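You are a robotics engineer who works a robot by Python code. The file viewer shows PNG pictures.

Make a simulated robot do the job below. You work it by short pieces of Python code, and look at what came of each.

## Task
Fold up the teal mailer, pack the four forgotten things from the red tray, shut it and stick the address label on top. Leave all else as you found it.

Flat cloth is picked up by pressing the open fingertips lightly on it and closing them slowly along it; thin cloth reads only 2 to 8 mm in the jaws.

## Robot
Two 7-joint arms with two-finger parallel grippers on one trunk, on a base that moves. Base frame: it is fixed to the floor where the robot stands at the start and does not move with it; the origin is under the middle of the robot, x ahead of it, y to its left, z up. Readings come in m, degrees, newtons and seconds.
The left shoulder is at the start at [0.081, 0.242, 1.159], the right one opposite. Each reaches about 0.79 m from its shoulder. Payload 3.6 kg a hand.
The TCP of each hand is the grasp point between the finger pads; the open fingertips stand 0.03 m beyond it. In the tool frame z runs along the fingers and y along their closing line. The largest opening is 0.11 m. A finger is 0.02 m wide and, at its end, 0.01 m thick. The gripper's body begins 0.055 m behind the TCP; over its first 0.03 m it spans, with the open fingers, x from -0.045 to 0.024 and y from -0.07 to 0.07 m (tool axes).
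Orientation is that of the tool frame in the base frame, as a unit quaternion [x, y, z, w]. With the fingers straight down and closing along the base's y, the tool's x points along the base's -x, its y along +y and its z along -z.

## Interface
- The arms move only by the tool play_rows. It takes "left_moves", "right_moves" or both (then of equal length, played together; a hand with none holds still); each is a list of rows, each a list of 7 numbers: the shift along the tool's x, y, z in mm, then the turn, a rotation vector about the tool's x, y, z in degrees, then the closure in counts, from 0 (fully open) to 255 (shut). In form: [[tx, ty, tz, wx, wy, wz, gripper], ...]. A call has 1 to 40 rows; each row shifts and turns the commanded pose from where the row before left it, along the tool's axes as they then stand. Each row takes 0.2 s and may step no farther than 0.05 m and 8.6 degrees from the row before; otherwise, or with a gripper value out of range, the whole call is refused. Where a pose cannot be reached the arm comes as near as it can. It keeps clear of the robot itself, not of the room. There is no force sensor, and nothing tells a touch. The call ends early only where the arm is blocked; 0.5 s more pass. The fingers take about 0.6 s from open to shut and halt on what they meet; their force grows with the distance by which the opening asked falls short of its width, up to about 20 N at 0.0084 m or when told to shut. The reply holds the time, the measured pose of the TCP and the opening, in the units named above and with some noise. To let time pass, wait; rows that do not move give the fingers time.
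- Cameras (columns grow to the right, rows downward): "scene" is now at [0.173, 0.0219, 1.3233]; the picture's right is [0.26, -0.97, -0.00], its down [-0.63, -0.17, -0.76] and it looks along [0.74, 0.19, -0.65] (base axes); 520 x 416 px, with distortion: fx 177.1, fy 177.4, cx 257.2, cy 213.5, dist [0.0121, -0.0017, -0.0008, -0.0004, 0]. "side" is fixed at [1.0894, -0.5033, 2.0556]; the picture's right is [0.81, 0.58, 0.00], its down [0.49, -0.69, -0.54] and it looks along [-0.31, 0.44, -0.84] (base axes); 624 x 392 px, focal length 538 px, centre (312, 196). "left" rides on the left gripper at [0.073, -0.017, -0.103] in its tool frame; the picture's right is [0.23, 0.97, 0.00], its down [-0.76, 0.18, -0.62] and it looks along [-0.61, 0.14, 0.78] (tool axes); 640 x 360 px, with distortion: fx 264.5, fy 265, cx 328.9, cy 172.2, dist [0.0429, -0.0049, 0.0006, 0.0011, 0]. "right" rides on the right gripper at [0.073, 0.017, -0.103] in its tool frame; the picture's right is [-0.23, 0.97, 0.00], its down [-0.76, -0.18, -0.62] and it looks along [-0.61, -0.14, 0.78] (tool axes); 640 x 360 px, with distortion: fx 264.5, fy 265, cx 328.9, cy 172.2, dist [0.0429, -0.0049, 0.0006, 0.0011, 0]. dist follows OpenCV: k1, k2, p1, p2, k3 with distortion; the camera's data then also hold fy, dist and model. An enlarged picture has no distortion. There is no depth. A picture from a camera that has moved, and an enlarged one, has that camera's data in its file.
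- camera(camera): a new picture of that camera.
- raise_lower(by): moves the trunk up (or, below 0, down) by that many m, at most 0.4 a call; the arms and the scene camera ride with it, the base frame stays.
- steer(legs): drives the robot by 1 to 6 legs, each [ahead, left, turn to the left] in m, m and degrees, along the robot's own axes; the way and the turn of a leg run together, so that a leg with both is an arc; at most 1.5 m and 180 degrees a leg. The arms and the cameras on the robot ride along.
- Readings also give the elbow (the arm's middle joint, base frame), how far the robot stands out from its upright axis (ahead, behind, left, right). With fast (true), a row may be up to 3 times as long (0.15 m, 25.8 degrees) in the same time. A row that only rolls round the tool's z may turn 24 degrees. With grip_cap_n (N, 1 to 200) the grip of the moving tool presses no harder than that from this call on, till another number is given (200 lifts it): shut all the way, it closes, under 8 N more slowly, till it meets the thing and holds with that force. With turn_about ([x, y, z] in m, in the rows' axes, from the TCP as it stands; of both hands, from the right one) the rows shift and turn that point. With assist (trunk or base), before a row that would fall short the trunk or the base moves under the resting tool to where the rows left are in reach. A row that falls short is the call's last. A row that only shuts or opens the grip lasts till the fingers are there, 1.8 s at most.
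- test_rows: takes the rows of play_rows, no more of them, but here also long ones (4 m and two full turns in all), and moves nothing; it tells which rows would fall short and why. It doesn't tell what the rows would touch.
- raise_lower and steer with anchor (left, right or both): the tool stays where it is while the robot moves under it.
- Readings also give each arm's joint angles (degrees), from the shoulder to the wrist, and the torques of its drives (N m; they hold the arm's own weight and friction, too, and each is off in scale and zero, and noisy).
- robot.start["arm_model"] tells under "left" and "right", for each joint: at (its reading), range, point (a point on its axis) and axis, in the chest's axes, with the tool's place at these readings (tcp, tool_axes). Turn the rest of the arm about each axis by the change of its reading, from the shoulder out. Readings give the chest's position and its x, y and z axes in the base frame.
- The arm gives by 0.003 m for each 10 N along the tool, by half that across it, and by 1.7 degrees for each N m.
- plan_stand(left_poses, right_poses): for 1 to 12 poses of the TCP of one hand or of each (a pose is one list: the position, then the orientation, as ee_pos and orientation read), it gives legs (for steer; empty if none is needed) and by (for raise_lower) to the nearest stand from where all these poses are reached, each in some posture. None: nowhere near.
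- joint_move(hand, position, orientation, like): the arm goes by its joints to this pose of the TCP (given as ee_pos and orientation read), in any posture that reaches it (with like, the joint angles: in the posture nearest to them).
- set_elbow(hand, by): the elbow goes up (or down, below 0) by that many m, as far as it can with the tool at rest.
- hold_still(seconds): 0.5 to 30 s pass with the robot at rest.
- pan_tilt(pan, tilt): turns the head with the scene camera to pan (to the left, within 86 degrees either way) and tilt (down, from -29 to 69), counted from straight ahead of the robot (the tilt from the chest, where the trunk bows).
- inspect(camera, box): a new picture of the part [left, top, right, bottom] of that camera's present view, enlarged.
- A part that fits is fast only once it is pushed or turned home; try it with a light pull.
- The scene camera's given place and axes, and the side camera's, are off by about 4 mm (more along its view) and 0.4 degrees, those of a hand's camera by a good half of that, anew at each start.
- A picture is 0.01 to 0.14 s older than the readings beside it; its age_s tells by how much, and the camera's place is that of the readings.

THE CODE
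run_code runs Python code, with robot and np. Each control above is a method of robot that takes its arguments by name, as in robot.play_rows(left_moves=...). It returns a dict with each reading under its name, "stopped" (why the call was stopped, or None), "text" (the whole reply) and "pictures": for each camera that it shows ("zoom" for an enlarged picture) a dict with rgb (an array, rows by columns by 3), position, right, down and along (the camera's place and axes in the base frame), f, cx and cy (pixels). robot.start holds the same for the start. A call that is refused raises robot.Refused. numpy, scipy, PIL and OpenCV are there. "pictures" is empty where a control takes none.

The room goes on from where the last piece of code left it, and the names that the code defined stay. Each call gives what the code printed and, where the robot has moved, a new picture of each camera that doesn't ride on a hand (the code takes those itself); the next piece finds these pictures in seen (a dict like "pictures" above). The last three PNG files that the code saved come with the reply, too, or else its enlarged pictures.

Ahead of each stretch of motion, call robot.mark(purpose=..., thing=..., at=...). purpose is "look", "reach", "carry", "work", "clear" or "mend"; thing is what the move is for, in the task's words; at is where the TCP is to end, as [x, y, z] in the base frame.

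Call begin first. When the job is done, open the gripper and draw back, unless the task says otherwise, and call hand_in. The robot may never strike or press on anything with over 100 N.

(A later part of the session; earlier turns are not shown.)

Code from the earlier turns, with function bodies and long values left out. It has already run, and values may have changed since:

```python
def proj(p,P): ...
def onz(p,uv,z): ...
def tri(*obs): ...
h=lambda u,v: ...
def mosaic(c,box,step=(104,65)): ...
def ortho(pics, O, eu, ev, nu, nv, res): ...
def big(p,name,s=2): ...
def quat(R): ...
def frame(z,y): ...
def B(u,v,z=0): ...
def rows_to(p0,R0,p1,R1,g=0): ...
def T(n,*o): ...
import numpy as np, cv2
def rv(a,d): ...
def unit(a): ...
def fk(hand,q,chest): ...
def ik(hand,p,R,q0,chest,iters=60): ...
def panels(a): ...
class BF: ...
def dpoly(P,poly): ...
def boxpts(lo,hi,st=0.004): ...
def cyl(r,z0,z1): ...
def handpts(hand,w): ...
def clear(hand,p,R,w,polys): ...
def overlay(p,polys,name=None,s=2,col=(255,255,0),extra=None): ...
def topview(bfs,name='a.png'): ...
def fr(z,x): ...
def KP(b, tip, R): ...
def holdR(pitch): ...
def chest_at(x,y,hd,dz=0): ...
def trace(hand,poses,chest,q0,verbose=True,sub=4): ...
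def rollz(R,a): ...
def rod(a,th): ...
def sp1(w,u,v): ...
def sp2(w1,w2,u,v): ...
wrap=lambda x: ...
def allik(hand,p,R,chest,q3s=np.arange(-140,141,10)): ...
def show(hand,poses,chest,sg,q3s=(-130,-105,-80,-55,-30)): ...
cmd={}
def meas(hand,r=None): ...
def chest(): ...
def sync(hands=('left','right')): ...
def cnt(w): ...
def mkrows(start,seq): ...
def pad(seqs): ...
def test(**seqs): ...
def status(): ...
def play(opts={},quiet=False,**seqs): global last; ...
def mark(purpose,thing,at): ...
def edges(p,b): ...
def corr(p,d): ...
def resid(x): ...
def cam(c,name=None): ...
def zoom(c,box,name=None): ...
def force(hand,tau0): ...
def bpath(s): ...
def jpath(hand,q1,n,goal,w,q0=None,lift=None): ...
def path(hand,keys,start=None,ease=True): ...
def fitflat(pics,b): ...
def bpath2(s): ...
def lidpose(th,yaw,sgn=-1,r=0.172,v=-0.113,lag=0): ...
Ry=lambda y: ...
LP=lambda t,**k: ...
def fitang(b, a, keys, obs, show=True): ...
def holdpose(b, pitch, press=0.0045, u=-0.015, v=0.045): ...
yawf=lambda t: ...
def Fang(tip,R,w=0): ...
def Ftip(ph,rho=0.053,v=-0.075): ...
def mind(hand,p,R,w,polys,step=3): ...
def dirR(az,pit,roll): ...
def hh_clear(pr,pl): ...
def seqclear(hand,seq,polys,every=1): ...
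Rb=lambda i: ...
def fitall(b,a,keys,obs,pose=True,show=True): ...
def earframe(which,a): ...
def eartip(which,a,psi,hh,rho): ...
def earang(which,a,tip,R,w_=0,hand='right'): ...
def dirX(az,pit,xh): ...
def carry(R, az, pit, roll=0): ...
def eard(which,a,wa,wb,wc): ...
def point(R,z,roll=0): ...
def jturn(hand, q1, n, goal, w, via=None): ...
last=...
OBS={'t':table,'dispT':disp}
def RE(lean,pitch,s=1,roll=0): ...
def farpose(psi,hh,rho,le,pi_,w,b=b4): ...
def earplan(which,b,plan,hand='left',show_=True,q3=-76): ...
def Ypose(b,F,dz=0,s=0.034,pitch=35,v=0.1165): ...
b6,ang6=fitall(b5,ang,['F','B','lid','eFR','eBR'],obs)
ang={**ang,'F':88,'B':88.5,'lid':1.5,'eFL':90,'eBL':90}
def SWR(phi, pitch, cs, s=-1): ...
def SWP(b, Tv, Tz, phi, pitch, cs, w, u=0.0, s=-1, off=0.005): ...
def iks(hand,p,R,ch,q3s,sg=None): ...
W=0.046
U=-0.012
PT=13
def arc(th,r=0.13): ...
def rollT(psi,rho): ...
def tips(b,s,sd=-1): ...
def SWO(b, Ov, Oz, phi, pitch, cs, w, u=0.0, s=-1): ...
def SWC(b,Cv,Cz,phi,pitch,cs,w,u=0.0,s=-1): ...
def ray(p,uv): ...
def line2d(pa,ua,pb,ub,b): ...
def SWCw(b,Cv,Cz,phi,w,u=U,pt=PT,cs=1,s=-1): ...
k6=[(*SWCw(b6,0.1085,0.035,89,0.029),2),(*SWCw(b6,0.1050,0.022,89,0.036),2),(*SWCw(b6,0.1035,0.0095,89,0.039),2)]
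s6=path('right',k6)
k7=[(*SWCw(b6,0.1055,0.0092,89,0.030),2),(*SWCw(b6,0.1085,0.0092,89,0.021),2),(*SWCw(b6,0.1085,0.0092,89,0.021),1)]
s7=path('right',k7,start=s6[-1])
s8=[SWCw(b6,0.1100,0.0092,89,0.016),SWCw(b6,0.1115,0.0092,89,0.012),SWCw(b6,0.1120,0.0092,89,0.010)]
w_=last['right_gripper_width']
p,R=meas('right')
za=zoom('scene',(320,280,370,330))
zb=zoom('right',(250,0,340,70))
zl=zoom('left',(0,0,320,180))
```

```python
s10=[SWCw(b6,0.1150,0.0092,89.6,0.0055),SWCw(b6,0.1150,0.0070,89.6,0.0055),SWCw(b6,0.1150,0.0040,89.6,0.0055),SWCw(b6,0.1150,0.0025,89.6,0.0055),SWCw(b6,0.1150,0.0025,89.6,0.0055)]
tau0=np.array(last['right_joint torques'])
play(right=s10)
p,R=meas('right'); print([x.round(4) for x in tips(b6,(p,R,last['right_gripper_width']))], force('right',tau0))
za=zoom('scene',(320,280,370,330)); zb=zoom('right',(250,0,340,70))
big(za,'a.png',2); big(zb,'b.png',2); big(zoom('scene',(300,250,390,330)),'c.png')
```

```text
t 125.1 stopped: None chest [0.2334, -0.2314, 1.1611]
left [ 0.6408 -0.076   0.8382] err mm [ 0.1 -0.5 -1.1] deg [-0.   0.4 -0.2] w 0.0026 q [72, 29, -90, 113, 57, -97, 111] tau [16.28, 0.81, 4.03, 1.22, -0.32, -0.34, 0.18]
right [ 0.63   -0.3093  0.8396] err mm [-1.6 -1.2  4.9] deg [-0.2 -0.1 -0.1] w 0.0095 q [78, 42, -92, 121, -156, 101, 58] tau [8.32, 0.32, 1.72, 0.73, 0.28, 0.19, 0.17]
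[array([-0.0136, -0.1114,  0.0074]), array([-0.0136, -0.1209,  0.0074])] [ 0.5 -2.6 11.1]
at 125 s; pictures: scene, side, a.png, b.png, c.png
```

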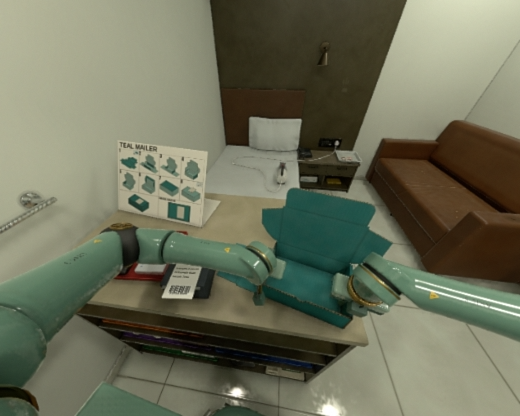

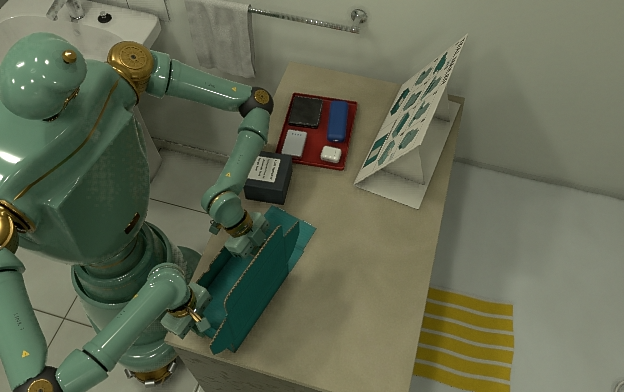

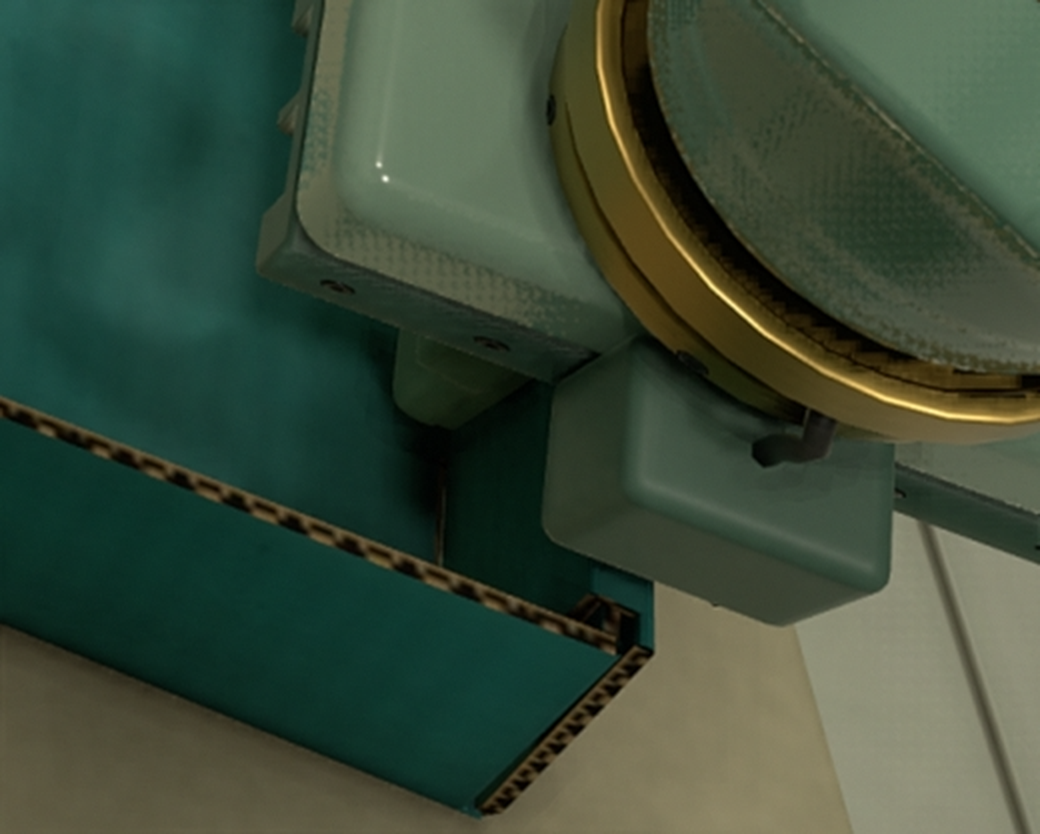

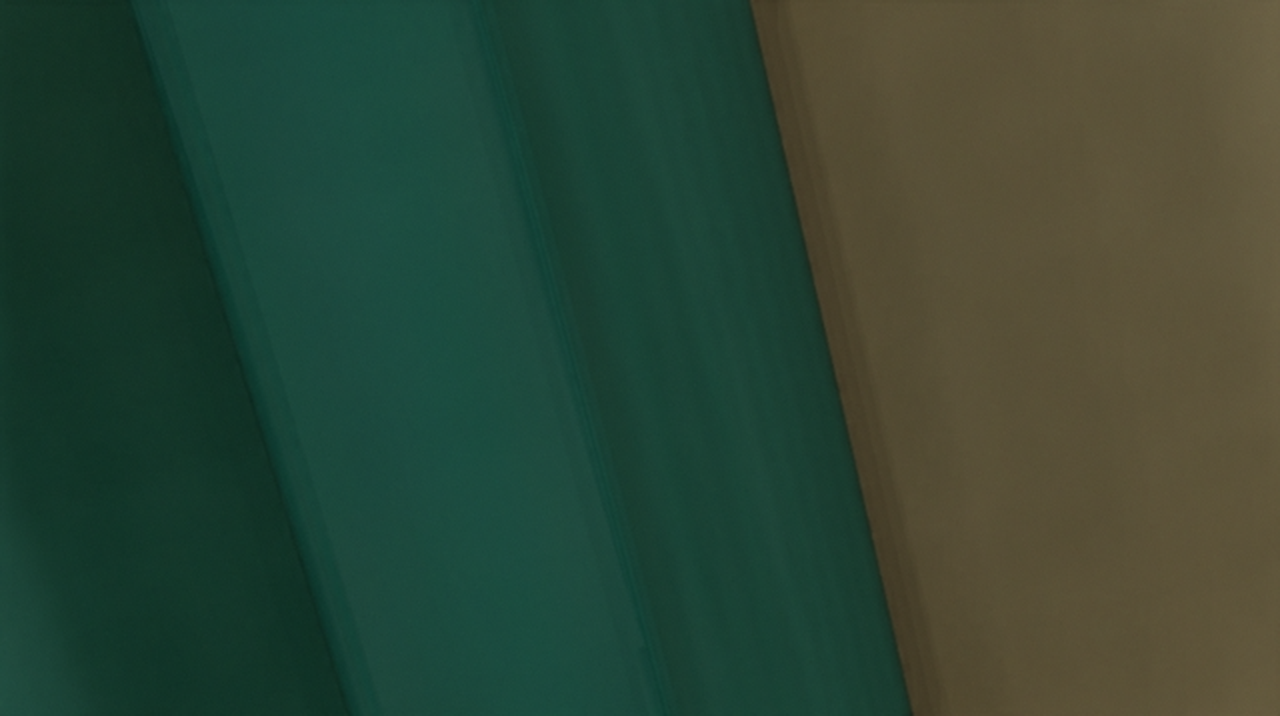

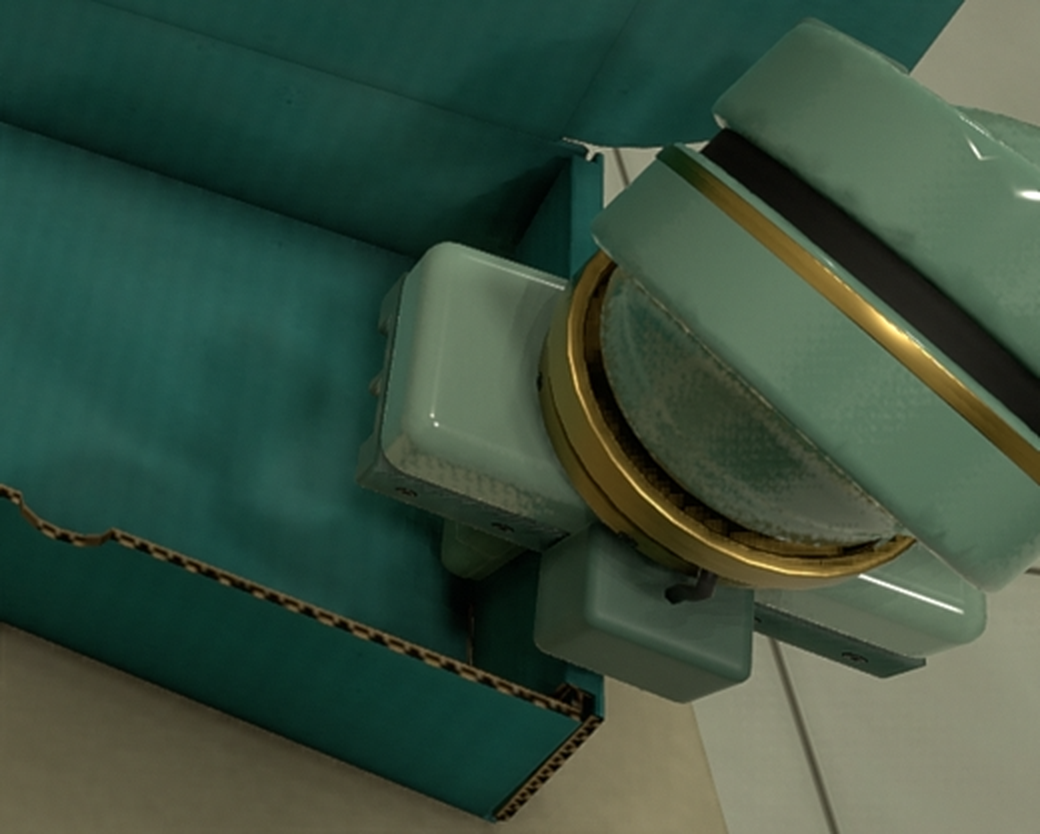

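```python
z1=zoom('scene',(200,170,440,380)); z2=zoom('side',(130,190,340,392))
ang={**ang,'SR':90,'IR':180}
overlay(z1,b6.polys(ang),'a.png'); overlay(z2,b6.polys(ang),'b.png')
ch=chest()
for pit in (13,20):
    print('pitch',pit)
    for (Tv,Tz,phi,w) in ((0.29,0.02,45,0),(0.25,0.016,45,0),(0.21,0.095,45,0.02),(0.12,0.135,47,0.046),(0.076,0.087,65,0.046),(0.11,0.01,90,0.01)):
        p,R,w=SWP(b6,Tv,Tz,phi,pit,-1,w,0.012,s=1,off=0.01)
        print('  ',(Tv,Tz,phi),iks('left',p,R,ch,[-110,-90,-70,-50],-1), clear('left',p,R,w,OBS))
```

```text
pitch 13
   (0.29, 0.02, 45) [[89, 59, -110, 85, 156, -50, 1], [75, 61, -90, 85, 145, -56, 11], [61, 59, -70, 85, 136, -63, 19], [48, 55, -50, 85, 128, -73, 26]] fing t:7 disp1:44 disp0:44 | body dispT:4 label:9 disp2:10
   (0.25, 0.016, 45) [[88, 57, -110, 90, 150, -43, 6], [74, 58, -90, 90, 138, -50, 16], [60, 57, -70, 90, 129, -59, 24], [47, 53, -50, 90, 121, -69, 31]] fing t:3 disp0:32 disp1:32 | body dispT:0 label:0 disp1:9
   (0.21, 0.095, 45) [[98, 59, -110, 101, 141, -44, 24], [83, 60, -90, 101, 131, -52, 33], [68, 59, -70, 101, 125, -61, 40], [54, 54, -50, 101, 120, -73, 47]] fing dispT:41 disp0:41 disp1:41 | body dispT:31 disp1:31 disp0:44
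   (0.12, 0.135, 47) [[103, 50, -110, 108, 123, -38, 48], [87, 52, -90, 108, 115, -50, 57], [72, 50, -70, 108, 111, -63, 62], [57, 45, -50, 108, 108, -78, 67]] fing t:91 dispT:93 disp0:93 | body dispT:64 disp0:64 disp1:64
   (0.076, 0.087, 65) [[103, 37, -110, 109, 97, -51, 83], [87, 39, -90, 109, 95, -68, 85], [71, 37, -70, 109, 94, -84, 86], [56, 29, -50, 109, 93, -103, 87]] fing t:60 dispT:122 disp0:122 | body dispT:92 disp0:92 disp1:94
   (0.11, 0.01, 90) [[96, 24, -110, 103, 91, -79, 100], [80, 27, -90, 103, 88, -97, 100], [64, 24, -70, 103, 85, -115, 99], [49, 16, -50, 103, 81, -133, 96]] fing t:11 dispT:137 disp0:137 | body dispT:90 disp0:90 t:90
pitch 20
   (0.29, 0.02, 45) [[87, 63, -110, 92, 152, -38, -2], [73, 64, -90, 92, 140, -44, 8], [58, 63, -70, 92, 131, -51, 16], [44, 59, -50, 92, 123, -60, 23]] fing t:6 dispT:36 disp1:36 | body dispT:0 label:0 disp2:6
   (0.25, 0.016, 45) [[87, 60, -110, 96, 143, -31, 4], [72, 61, -90, 96, 130, -38, 16], [57, 60, -70, 96, 122, -47, 24], [43, 56, -50, 96, 115, -57, 30]] fing t:2 dispT:22 disp1:22 | body label:0 dispT:0 disp1:4
   (0.21, 0.095, 45) [[97, 62, -110, 107, 129, -33, 28], [81, 63, -90, 107, 121, -41, 36], [65, 62, -70, 107, 115, -50, 42], [50, 58, -50, 107, 111, -61, 47]] fing dispT:36 disp0:36 disp1:36 | body dispT:21 disp1:21 disp0:37
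   (0.12, 0.135, 47) [[102, 53, -110, 114, 103, -31, 62], [86, 55, -90, 114, 100, -43, 66], [70, 53, -70, 114, 98, -55, 69], [54, 47, -50, 114, 97, -70, 71]] fing dispT:90 disp0:90 t:90 | body dispT:61 disp0:61 disp1:62
   (0.076, 0.087, 65) [[101, 38, -110, 115, 81, -50, 96], [85, 41, -90, 115, 82, -66, 93], [68, 38, -70, 115, 83, -81, 91], [52, 31, -50, 115, 83, -98, 89]] fing t:59 dispT:119 disp0:119 | body dispT:89 disp0:89 disp1:93
   (0.11, 0.01, 90) [[95, 26, -110, 108, 80, -80, 108], [78, 28, -90, 108, 78, -97, 104], [61, 26, -70, 108, 76, -112, 100], [45, 17, -50, 108, 70, -127, 93]] fing t:10 dispT:133 disp0:133 | body t:85 dispT:86 disp0:86
at 125 s; pictures: a.png, b.png
```

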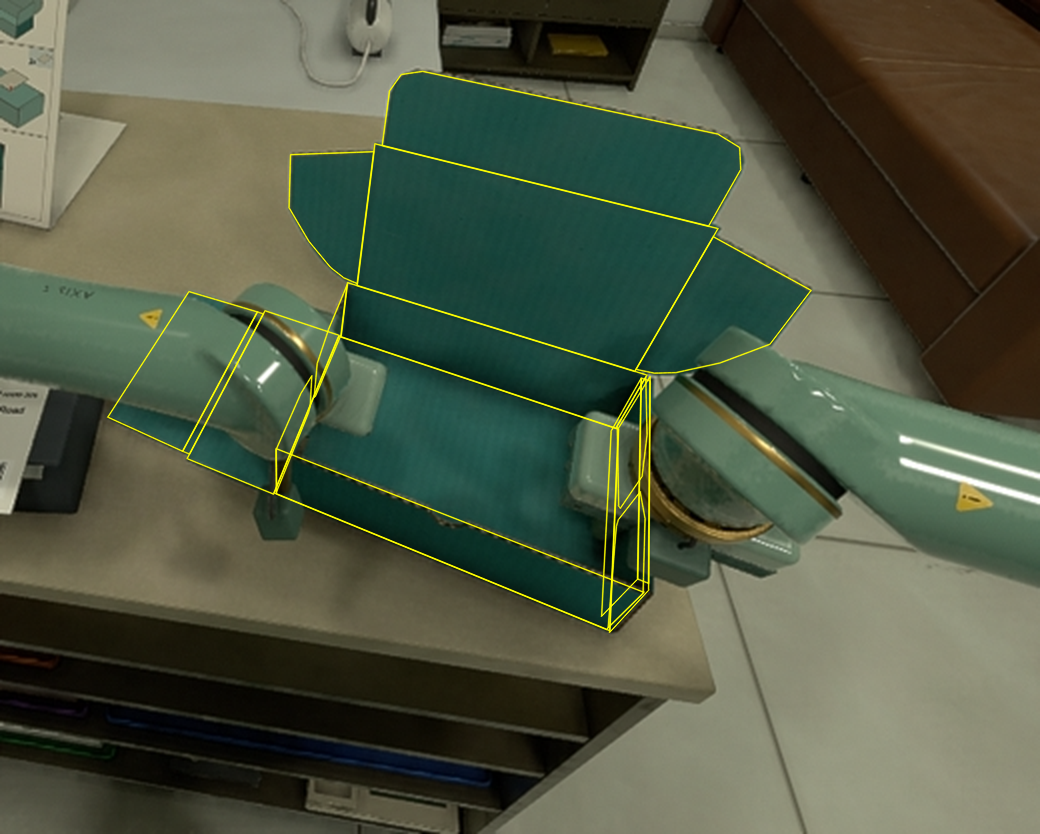

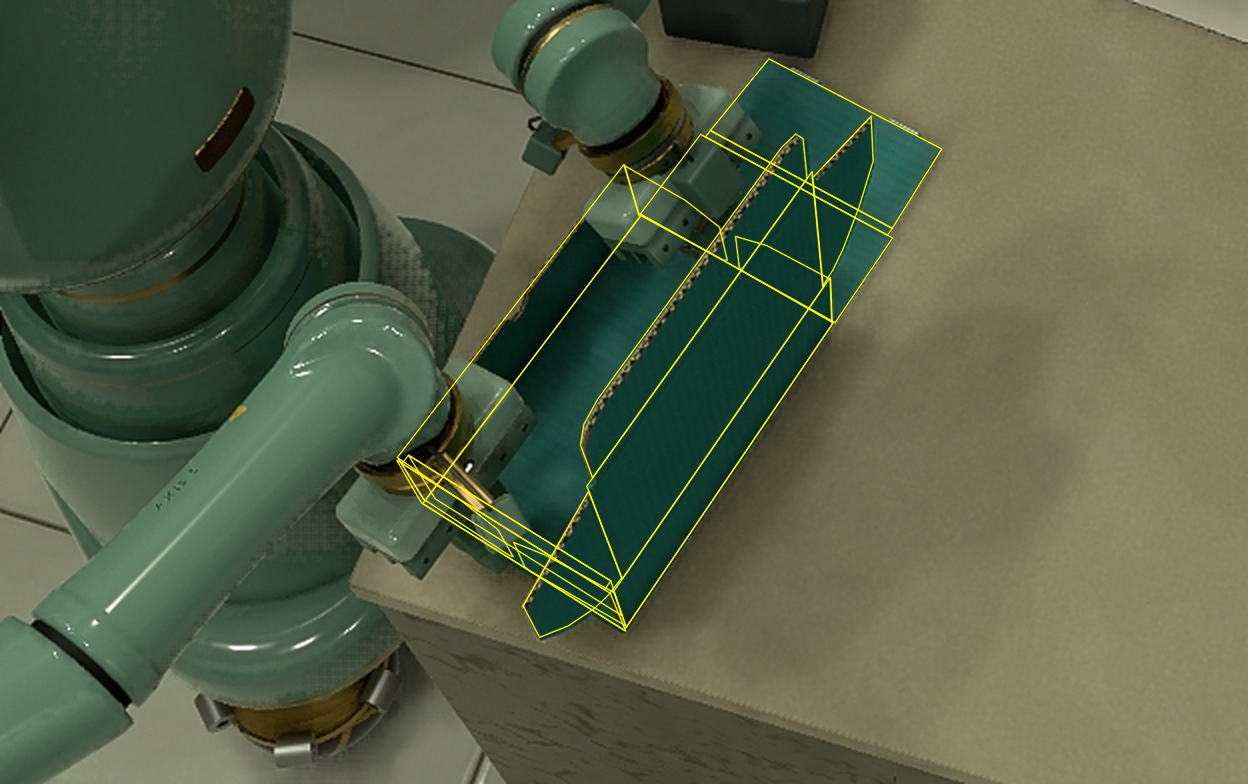

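```python
import copy
def tilt(b,a,piv=(0,-0.12,-0.0026)):
    t=copy.copy(b); Rt=b.R@rv([1,0,0],a); t.R=Rt; t.c=b.p(*piv)-Rt@np.array(piv); return t
bt=tilt(b6,12); print(b6.inv(bt.p(0,0.268,0)))
UL=0.005
def LP(Tv,Tz,phi,w,off=0.01,b=b6): return SWP(b,Tv,Tz,phi,13,-1,w,UL,s=1,off=off)
pL,RL,_=cmd['left']
kl=[(pL,RL,0.026,2),(*KP(b6,[-0.012,0.119,0.095],holdR(31)),0.026,4),(*LP(0.285,0.118,50,0.0),7),(*LP(0.284,0.070,50,0),2),(*LP(0.268,0.052,50,0),1),(*LP(0.240,0.044,50,0),2)]
sl=path('left',kl)
n=len(sl); print(n)
def RP(a,z=0.0062): return SWCw(tilt(b6,a),0.1155,z,89.6,0.0)
tl=np.r_[np.zeros(7),[1,3.5,6.5,9.5,11.3,12],np.full(n-13,12)]
sr=[RP(a) for a in tl]
seqclear('left',sl,OBS)
for i in range(n):
    P=tilt(b6,tl[i]).polys(ang); seqclear('left',sl[i:i+1],{k:P[k] for k in ('F','B','lid','dL','IL','SL','eFL','eBL')})
test(left=sl,right=sr)
```

```text
[-3.26550800e-17  2.58980699e-01  8.06129198e-02]
19
0:t.9/t.56 1:t.9/t.56 2:t.21/t.69 3:t.49/dispT.94 4:t.78/dispT.106 5:t.93/dispT.116 6:t.95/dispT.111 7:t.96/dispT.97 8:dispT.90/dispT.83 9:dispT.68/dispT.76 10:dispT.51/dispT.71 11:dispT.46/dispT.70 12:dispT.49/dispT.72 13:dispT.52/dispT.73 14:dispT.43/dispT.59 15:dispT.37/dispT.44 16:dispT.31/dispT.32 17:dispT.28/dispT.25 18:dispT.26/dispT.20
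0:SL.6/eFL.4
0:SL.6/eFL.4
0:eBL.12/eFL.16
0:eBL.11/eFL.44
0:eFL.18/F.72
0:eFL.27/F.89
0:eFL.29/dL.93
0:eFL.32/dL.87
0:eFL.51/dL.83
0:IL.57/dL.99
0:IL.35/IL.105
0:IL.30/IL.112
0:IL.40/IL.123
0:IL.45/IL.129
0:IL.33/IL.115
0:IL.30/IL.92
0:IL.24/IL.68
0:IL.12/IL.52
0:IL.5/IL.44
left_moves 19 max step 36 mm 7.8 deg
right_moves 19 max step 4 mm 3.0 deg
every row is in reach
at 125 s; pictures: scene, side
```

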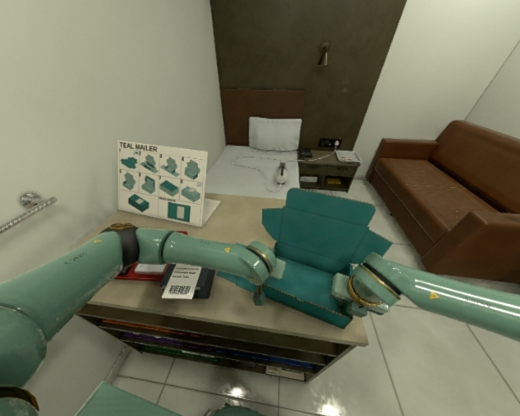

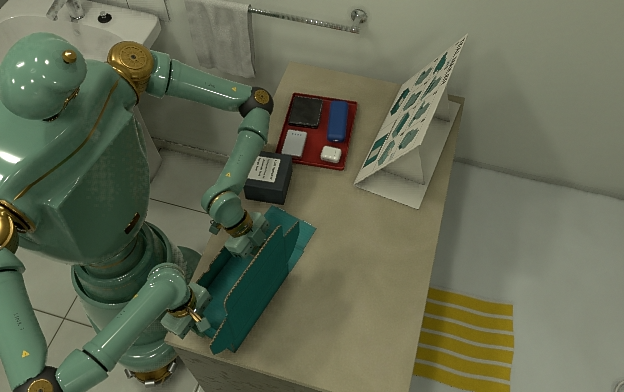

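```python
mark('reach','left side wall of the teal mailer',sl[-1][0])
play(left=sl[:15],right=sr[:15])
z1=zoom('scene',(190,160,430,370)); z2=zoom('side',(130,170,350,392)); pl=cam('left')
overlay(z1,bt.polys(ang),'a.png'); overlay(z2,bt.polys(ang),'b.png'); overlay(pl,bt.polys(ang),'c.png')
```

```text
t 128.7 stopped: None chest [0.2338, -0.2311, 1.1615]
left [0.6147 0.1176 0.9183] err mm [-1.2 -0.8  0.3] deg [ 0.2  0.1 -0.1] w 0.0001 q [65, 64, -62, 99, 128, -72, 39] tau [15.86, 7.33, 5.82, 0.81, 0.52, 0.37, 0.18]
right [ 0.6328 -0.3166  0.8387] err mm [ 0.6 -0.   0.2] deg [-0.2 -0.1  0. ] w 0.009 q [71, 51, -84, 124, -151, 85, 59] tau [11.04, 1.22, 5.16, 1.89, -0.21, 0.01, 0.17]
at 129 s; pictures: scene, side, a.png, b.png, c.png
```

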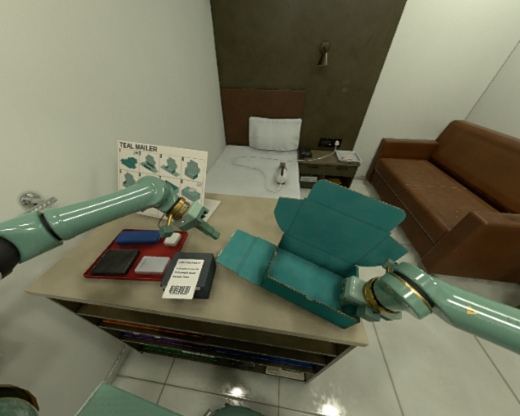

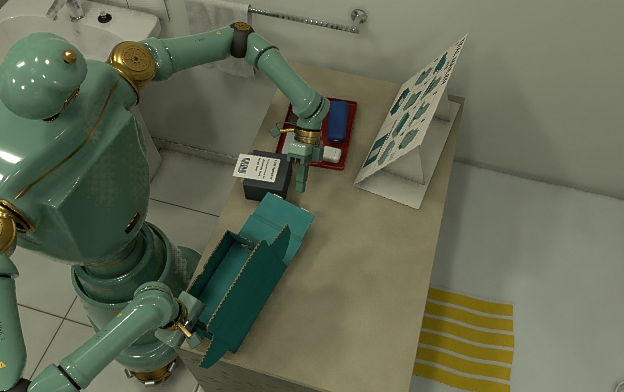

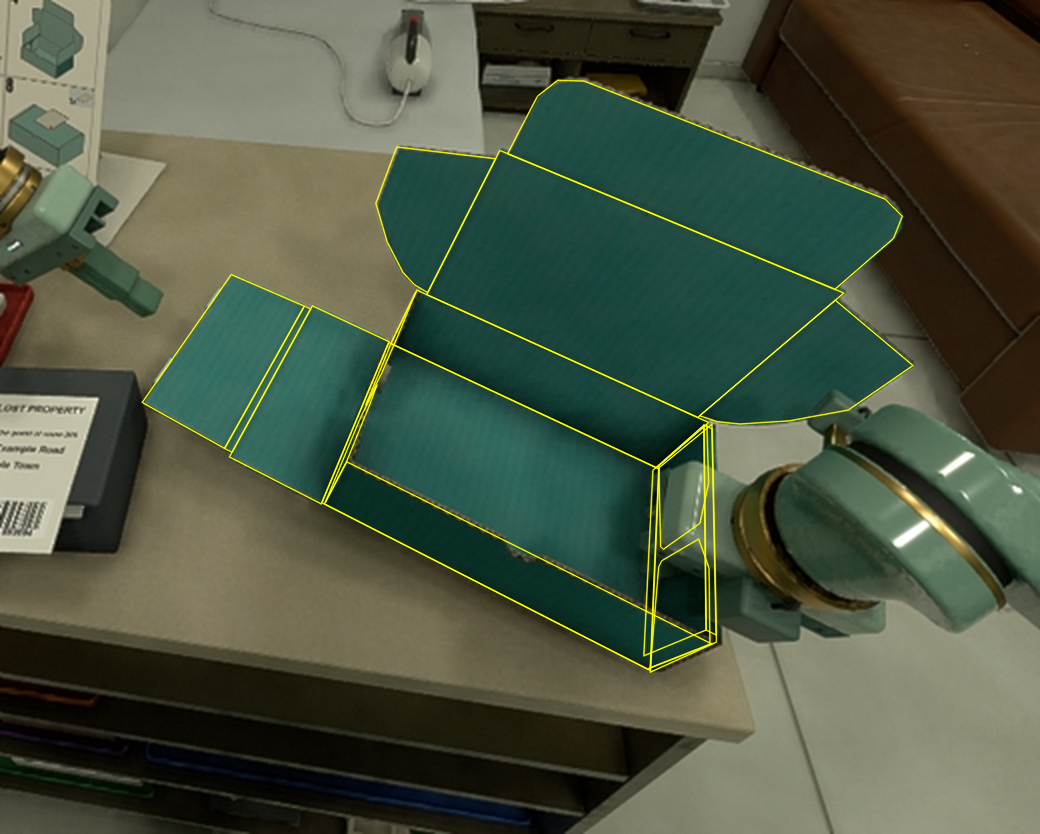

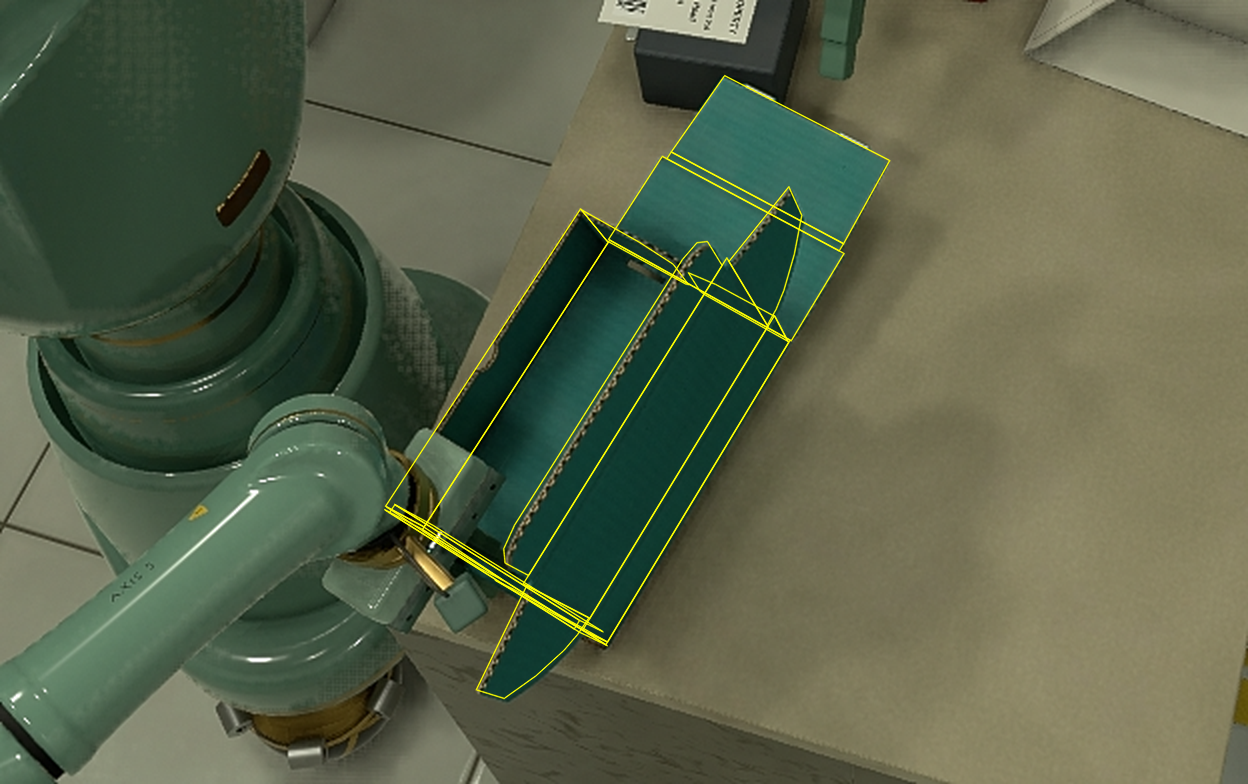

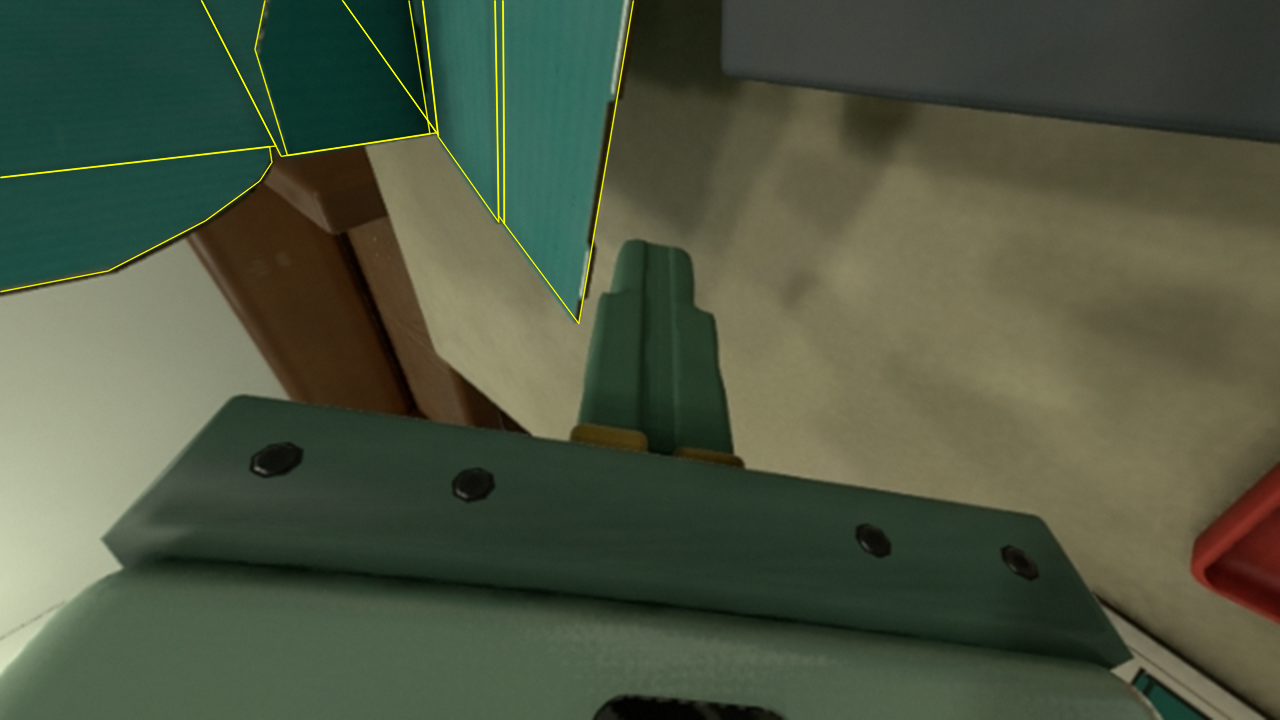

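```python
TRAY0=[zoom('scene',(75,205,195,300)),zoom('side',(255,80,375,180))]
def LO(Ov,Oz,phi,w,b=b6): return SWO(b,Ov,Oz,phi,13,-1,w,UL,s=1)
play(left=sl[15:],right=sr[15:],quiet=True)
kA=[(*LP(0.236,0.056,50,0.0),4),(*LP(*arc(45),50,0.0),2),(*LP(*arc(68),50,0.025),2),(*LP(*arc(89),50,W),2),
    (*LP(*rollT(25,0.056),54,W),2),(*LP(*rollT(50,0.052),59,W),2),(*LO(0.1245,0.069,65,W),2),(*LO(0.1225,0.055,70,W),2)]
sA=path('left',kA); n=len(sA)
tl=np.r_[[11,8.5,5.5,2.5,0.6],np.zeros(n-5)]
sB=[RP(a) for a in tl]
seqclear('left',sA,OBS,every=3); P=b6.polys(ang); seqclear('left',sA[8:],{k:P[k] for k in ('F','B','lid','dL')},every=2)
if test(left=sA,right=sB):
    mark('work','left side wall of the teal mailer',sA[-1][0])
    play(left=sA,right=sB)
    a2={**ang,'SL':89,'IL':96}
    z1=zoom('scene',(210,200,330,300)); z2=zoom('side',(190,190,330,300)); pl=cam('left')
    overlay(z1,b6.polys(a2),'a.png'); overlay(z2,b6.polys(a2),'b.png'); big(pl,'c.png')
```

```text
0:dispT.26/dispT.21 3:dispT.27/dispT.24 6:dispT.62/dispT.46 9:t.89/dispT.63 12:t.83/dispT.87 15:t.67/dispT.95 17:t.53/dispT.97
0:dL.64/dL.63 2:dL.64/dL.49 4:dL.64/dL.49 6:lid.64/dL.49 8:lid.64/dL.49 9:lid.64/dL.49
left_moves 18 max step 25 mm 3.1 deg
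right_moves 18 max step 2 mm 3.0 deg
every row is in reach
t 133.8 stopped: None chest [0.2342, -0.2327, 1.1627]
left [ 0.632  -0.0797  0.8932] err mm [ 0.8  1.7 -0.1] deg [-0.1  0.3  0.2] w 0.0469 q [79, 36, -82, 110, 92, -81, 91] tau [17.68, 1.73, 5.08, 0.5, 0.1, -0.05, 0.0]
right [ 0.6329 -0.3096  0.8412] err mm [ 1.3 -1.   2.8] deg [-0.2 -0.2 -0.1] w 0.009 q [78, 42, -92, 120, -157, 101, 58] tau [10.85, 0.5, 4.43, 1.43, -0.03, -0.16, 0.13]
at 134 s; pictures: scene, side, a.png, b.png, c.png
```

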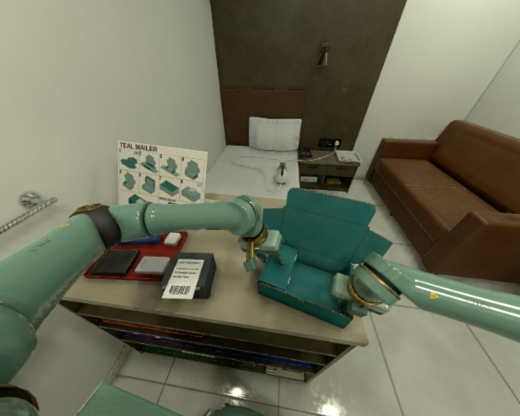

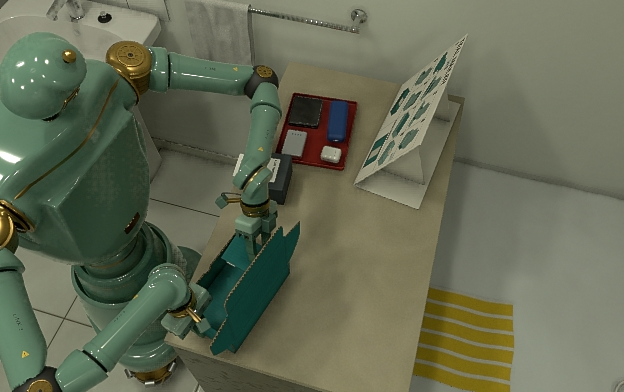

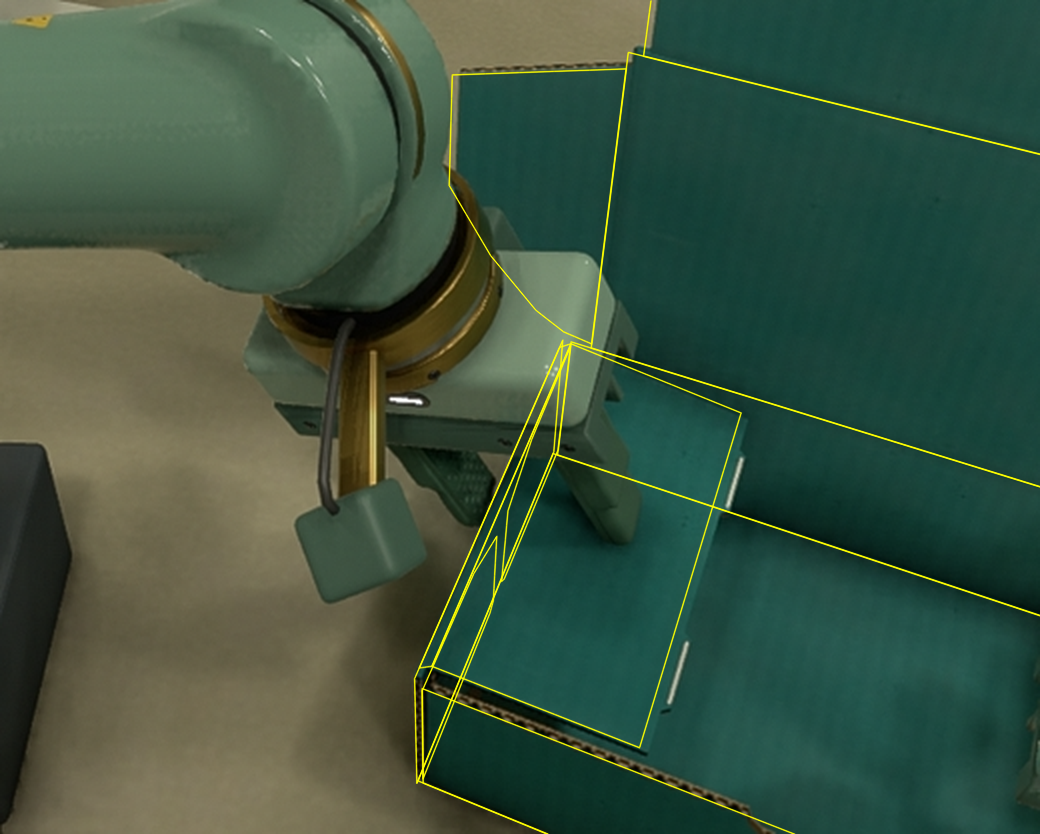

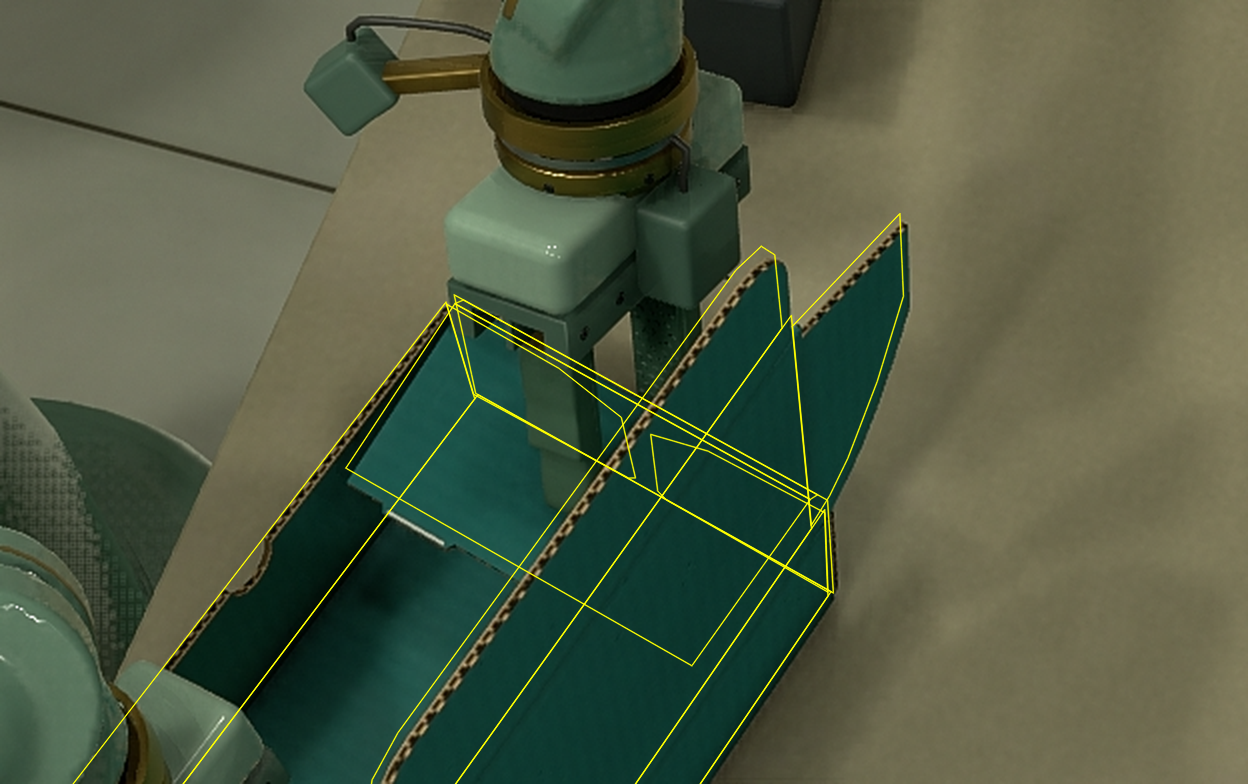

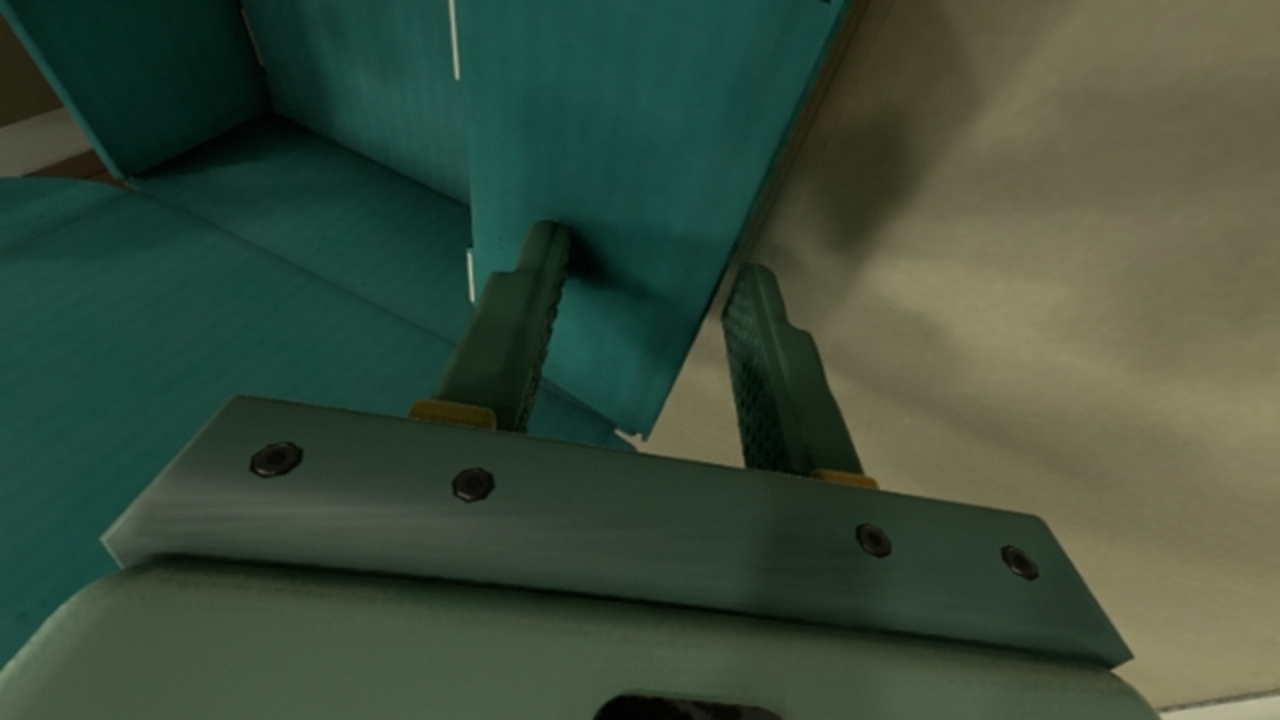

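```python
zt=zoom('left',(90,0,197,60)); big(zt,'a.png')
print([b6.inv(onz(pl,h(*uv),0.803+0.073)).round(4) for uv in ((648,437),(757,195),(846,5))])
print([b6.inv(onz(z1,h(*uv),0.803)).round(4) for uv in ((418,782),)], [b6.inv(onz(z2,h(*uv),0.803)).round(4) for uv in ((838,590),)])
p,R=meas('left'); print([x.round(4) for x in tips(b6,(p,R,last['left_gripper_width']),1)])
p,R=meas('right'); print([x.round(4) for x in tips(b6,(p,R,last['right_gripper_width']))])
big(zoom('right',(0,0,320,180)),'b.png')
```

```text
[array([0.0734, 0.1192, 0.073 ]), array([-0.0359,  0.1191,  0.073 ]), array([-0.0723,  0.1195,  0.073 ])]
[array([-0.0769,  0.1173,  0.    ])] [array([ 0.0783,  0.1193, -0.    ])]
[array([0.0059, 0.0805, 0.0708]), array([0.0057, 0.1245, 0.0547])]
[array([-0.0107, -0.1122,  0.009 ]), array([-0.0107, -0.1212,  0.009 ])]
at 134 s; pictures: a.png, b.png
```

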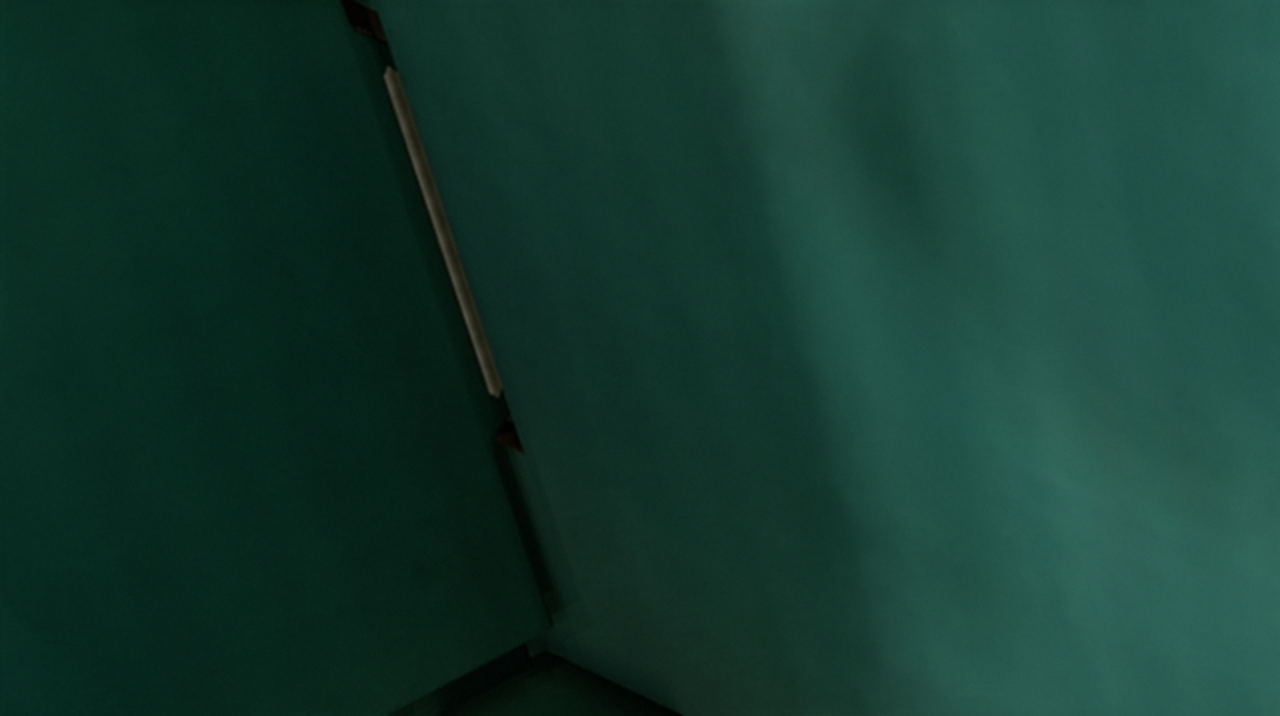

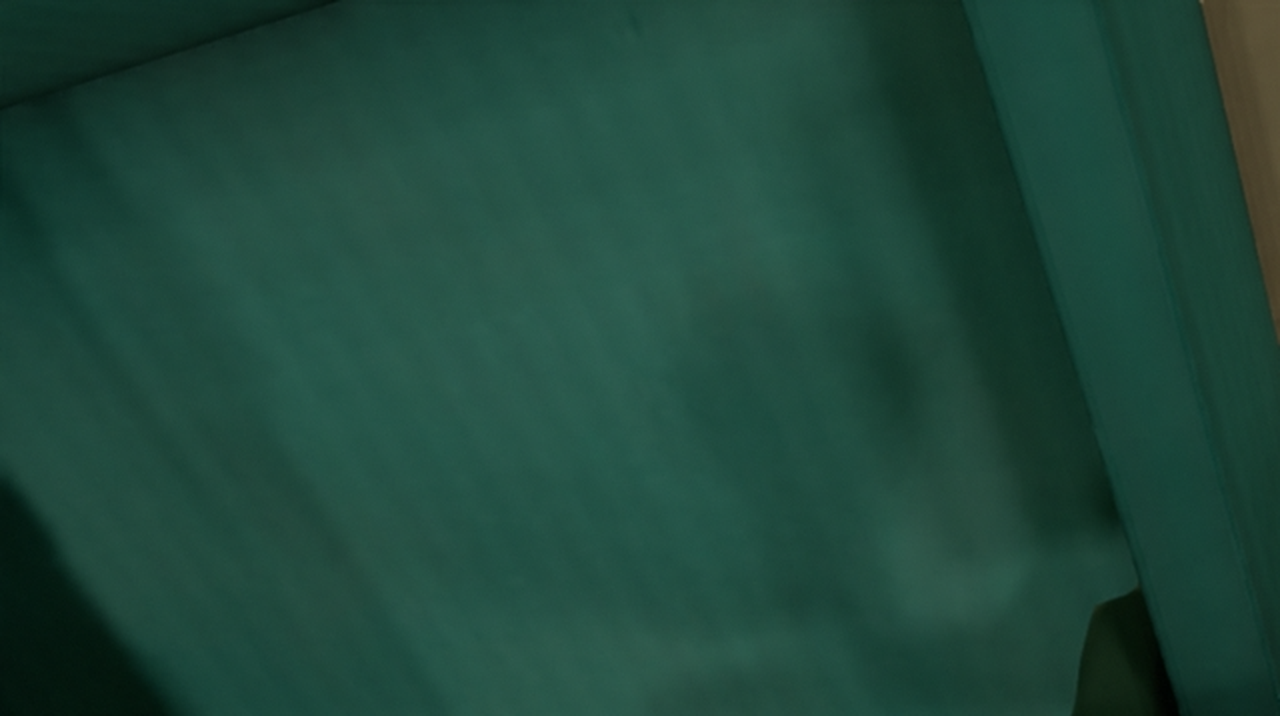

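```python
zt1=zoom('left',(180,0,287,60)); big(zt1,'a.png')
zt2=zoom('side',(205,235,265,275)); big(zt2,'b.png')
zt3=zoom('scene',(265,240,315,295)); big(zt3,'c.png')
print(b6.inv(zt['position']),b6.inv(zt1['position']),zt['f'],zt1['f'],zt2['f'],zt3['f'])
```

```text
[-0.0984344   0.12301641  0.17459795] [-0.0984344   0.12301641  0.17459795] 1592.5 1605.9 5277.4 1348.7
at 134 s; pictures: a.png, b.png, c.png
```

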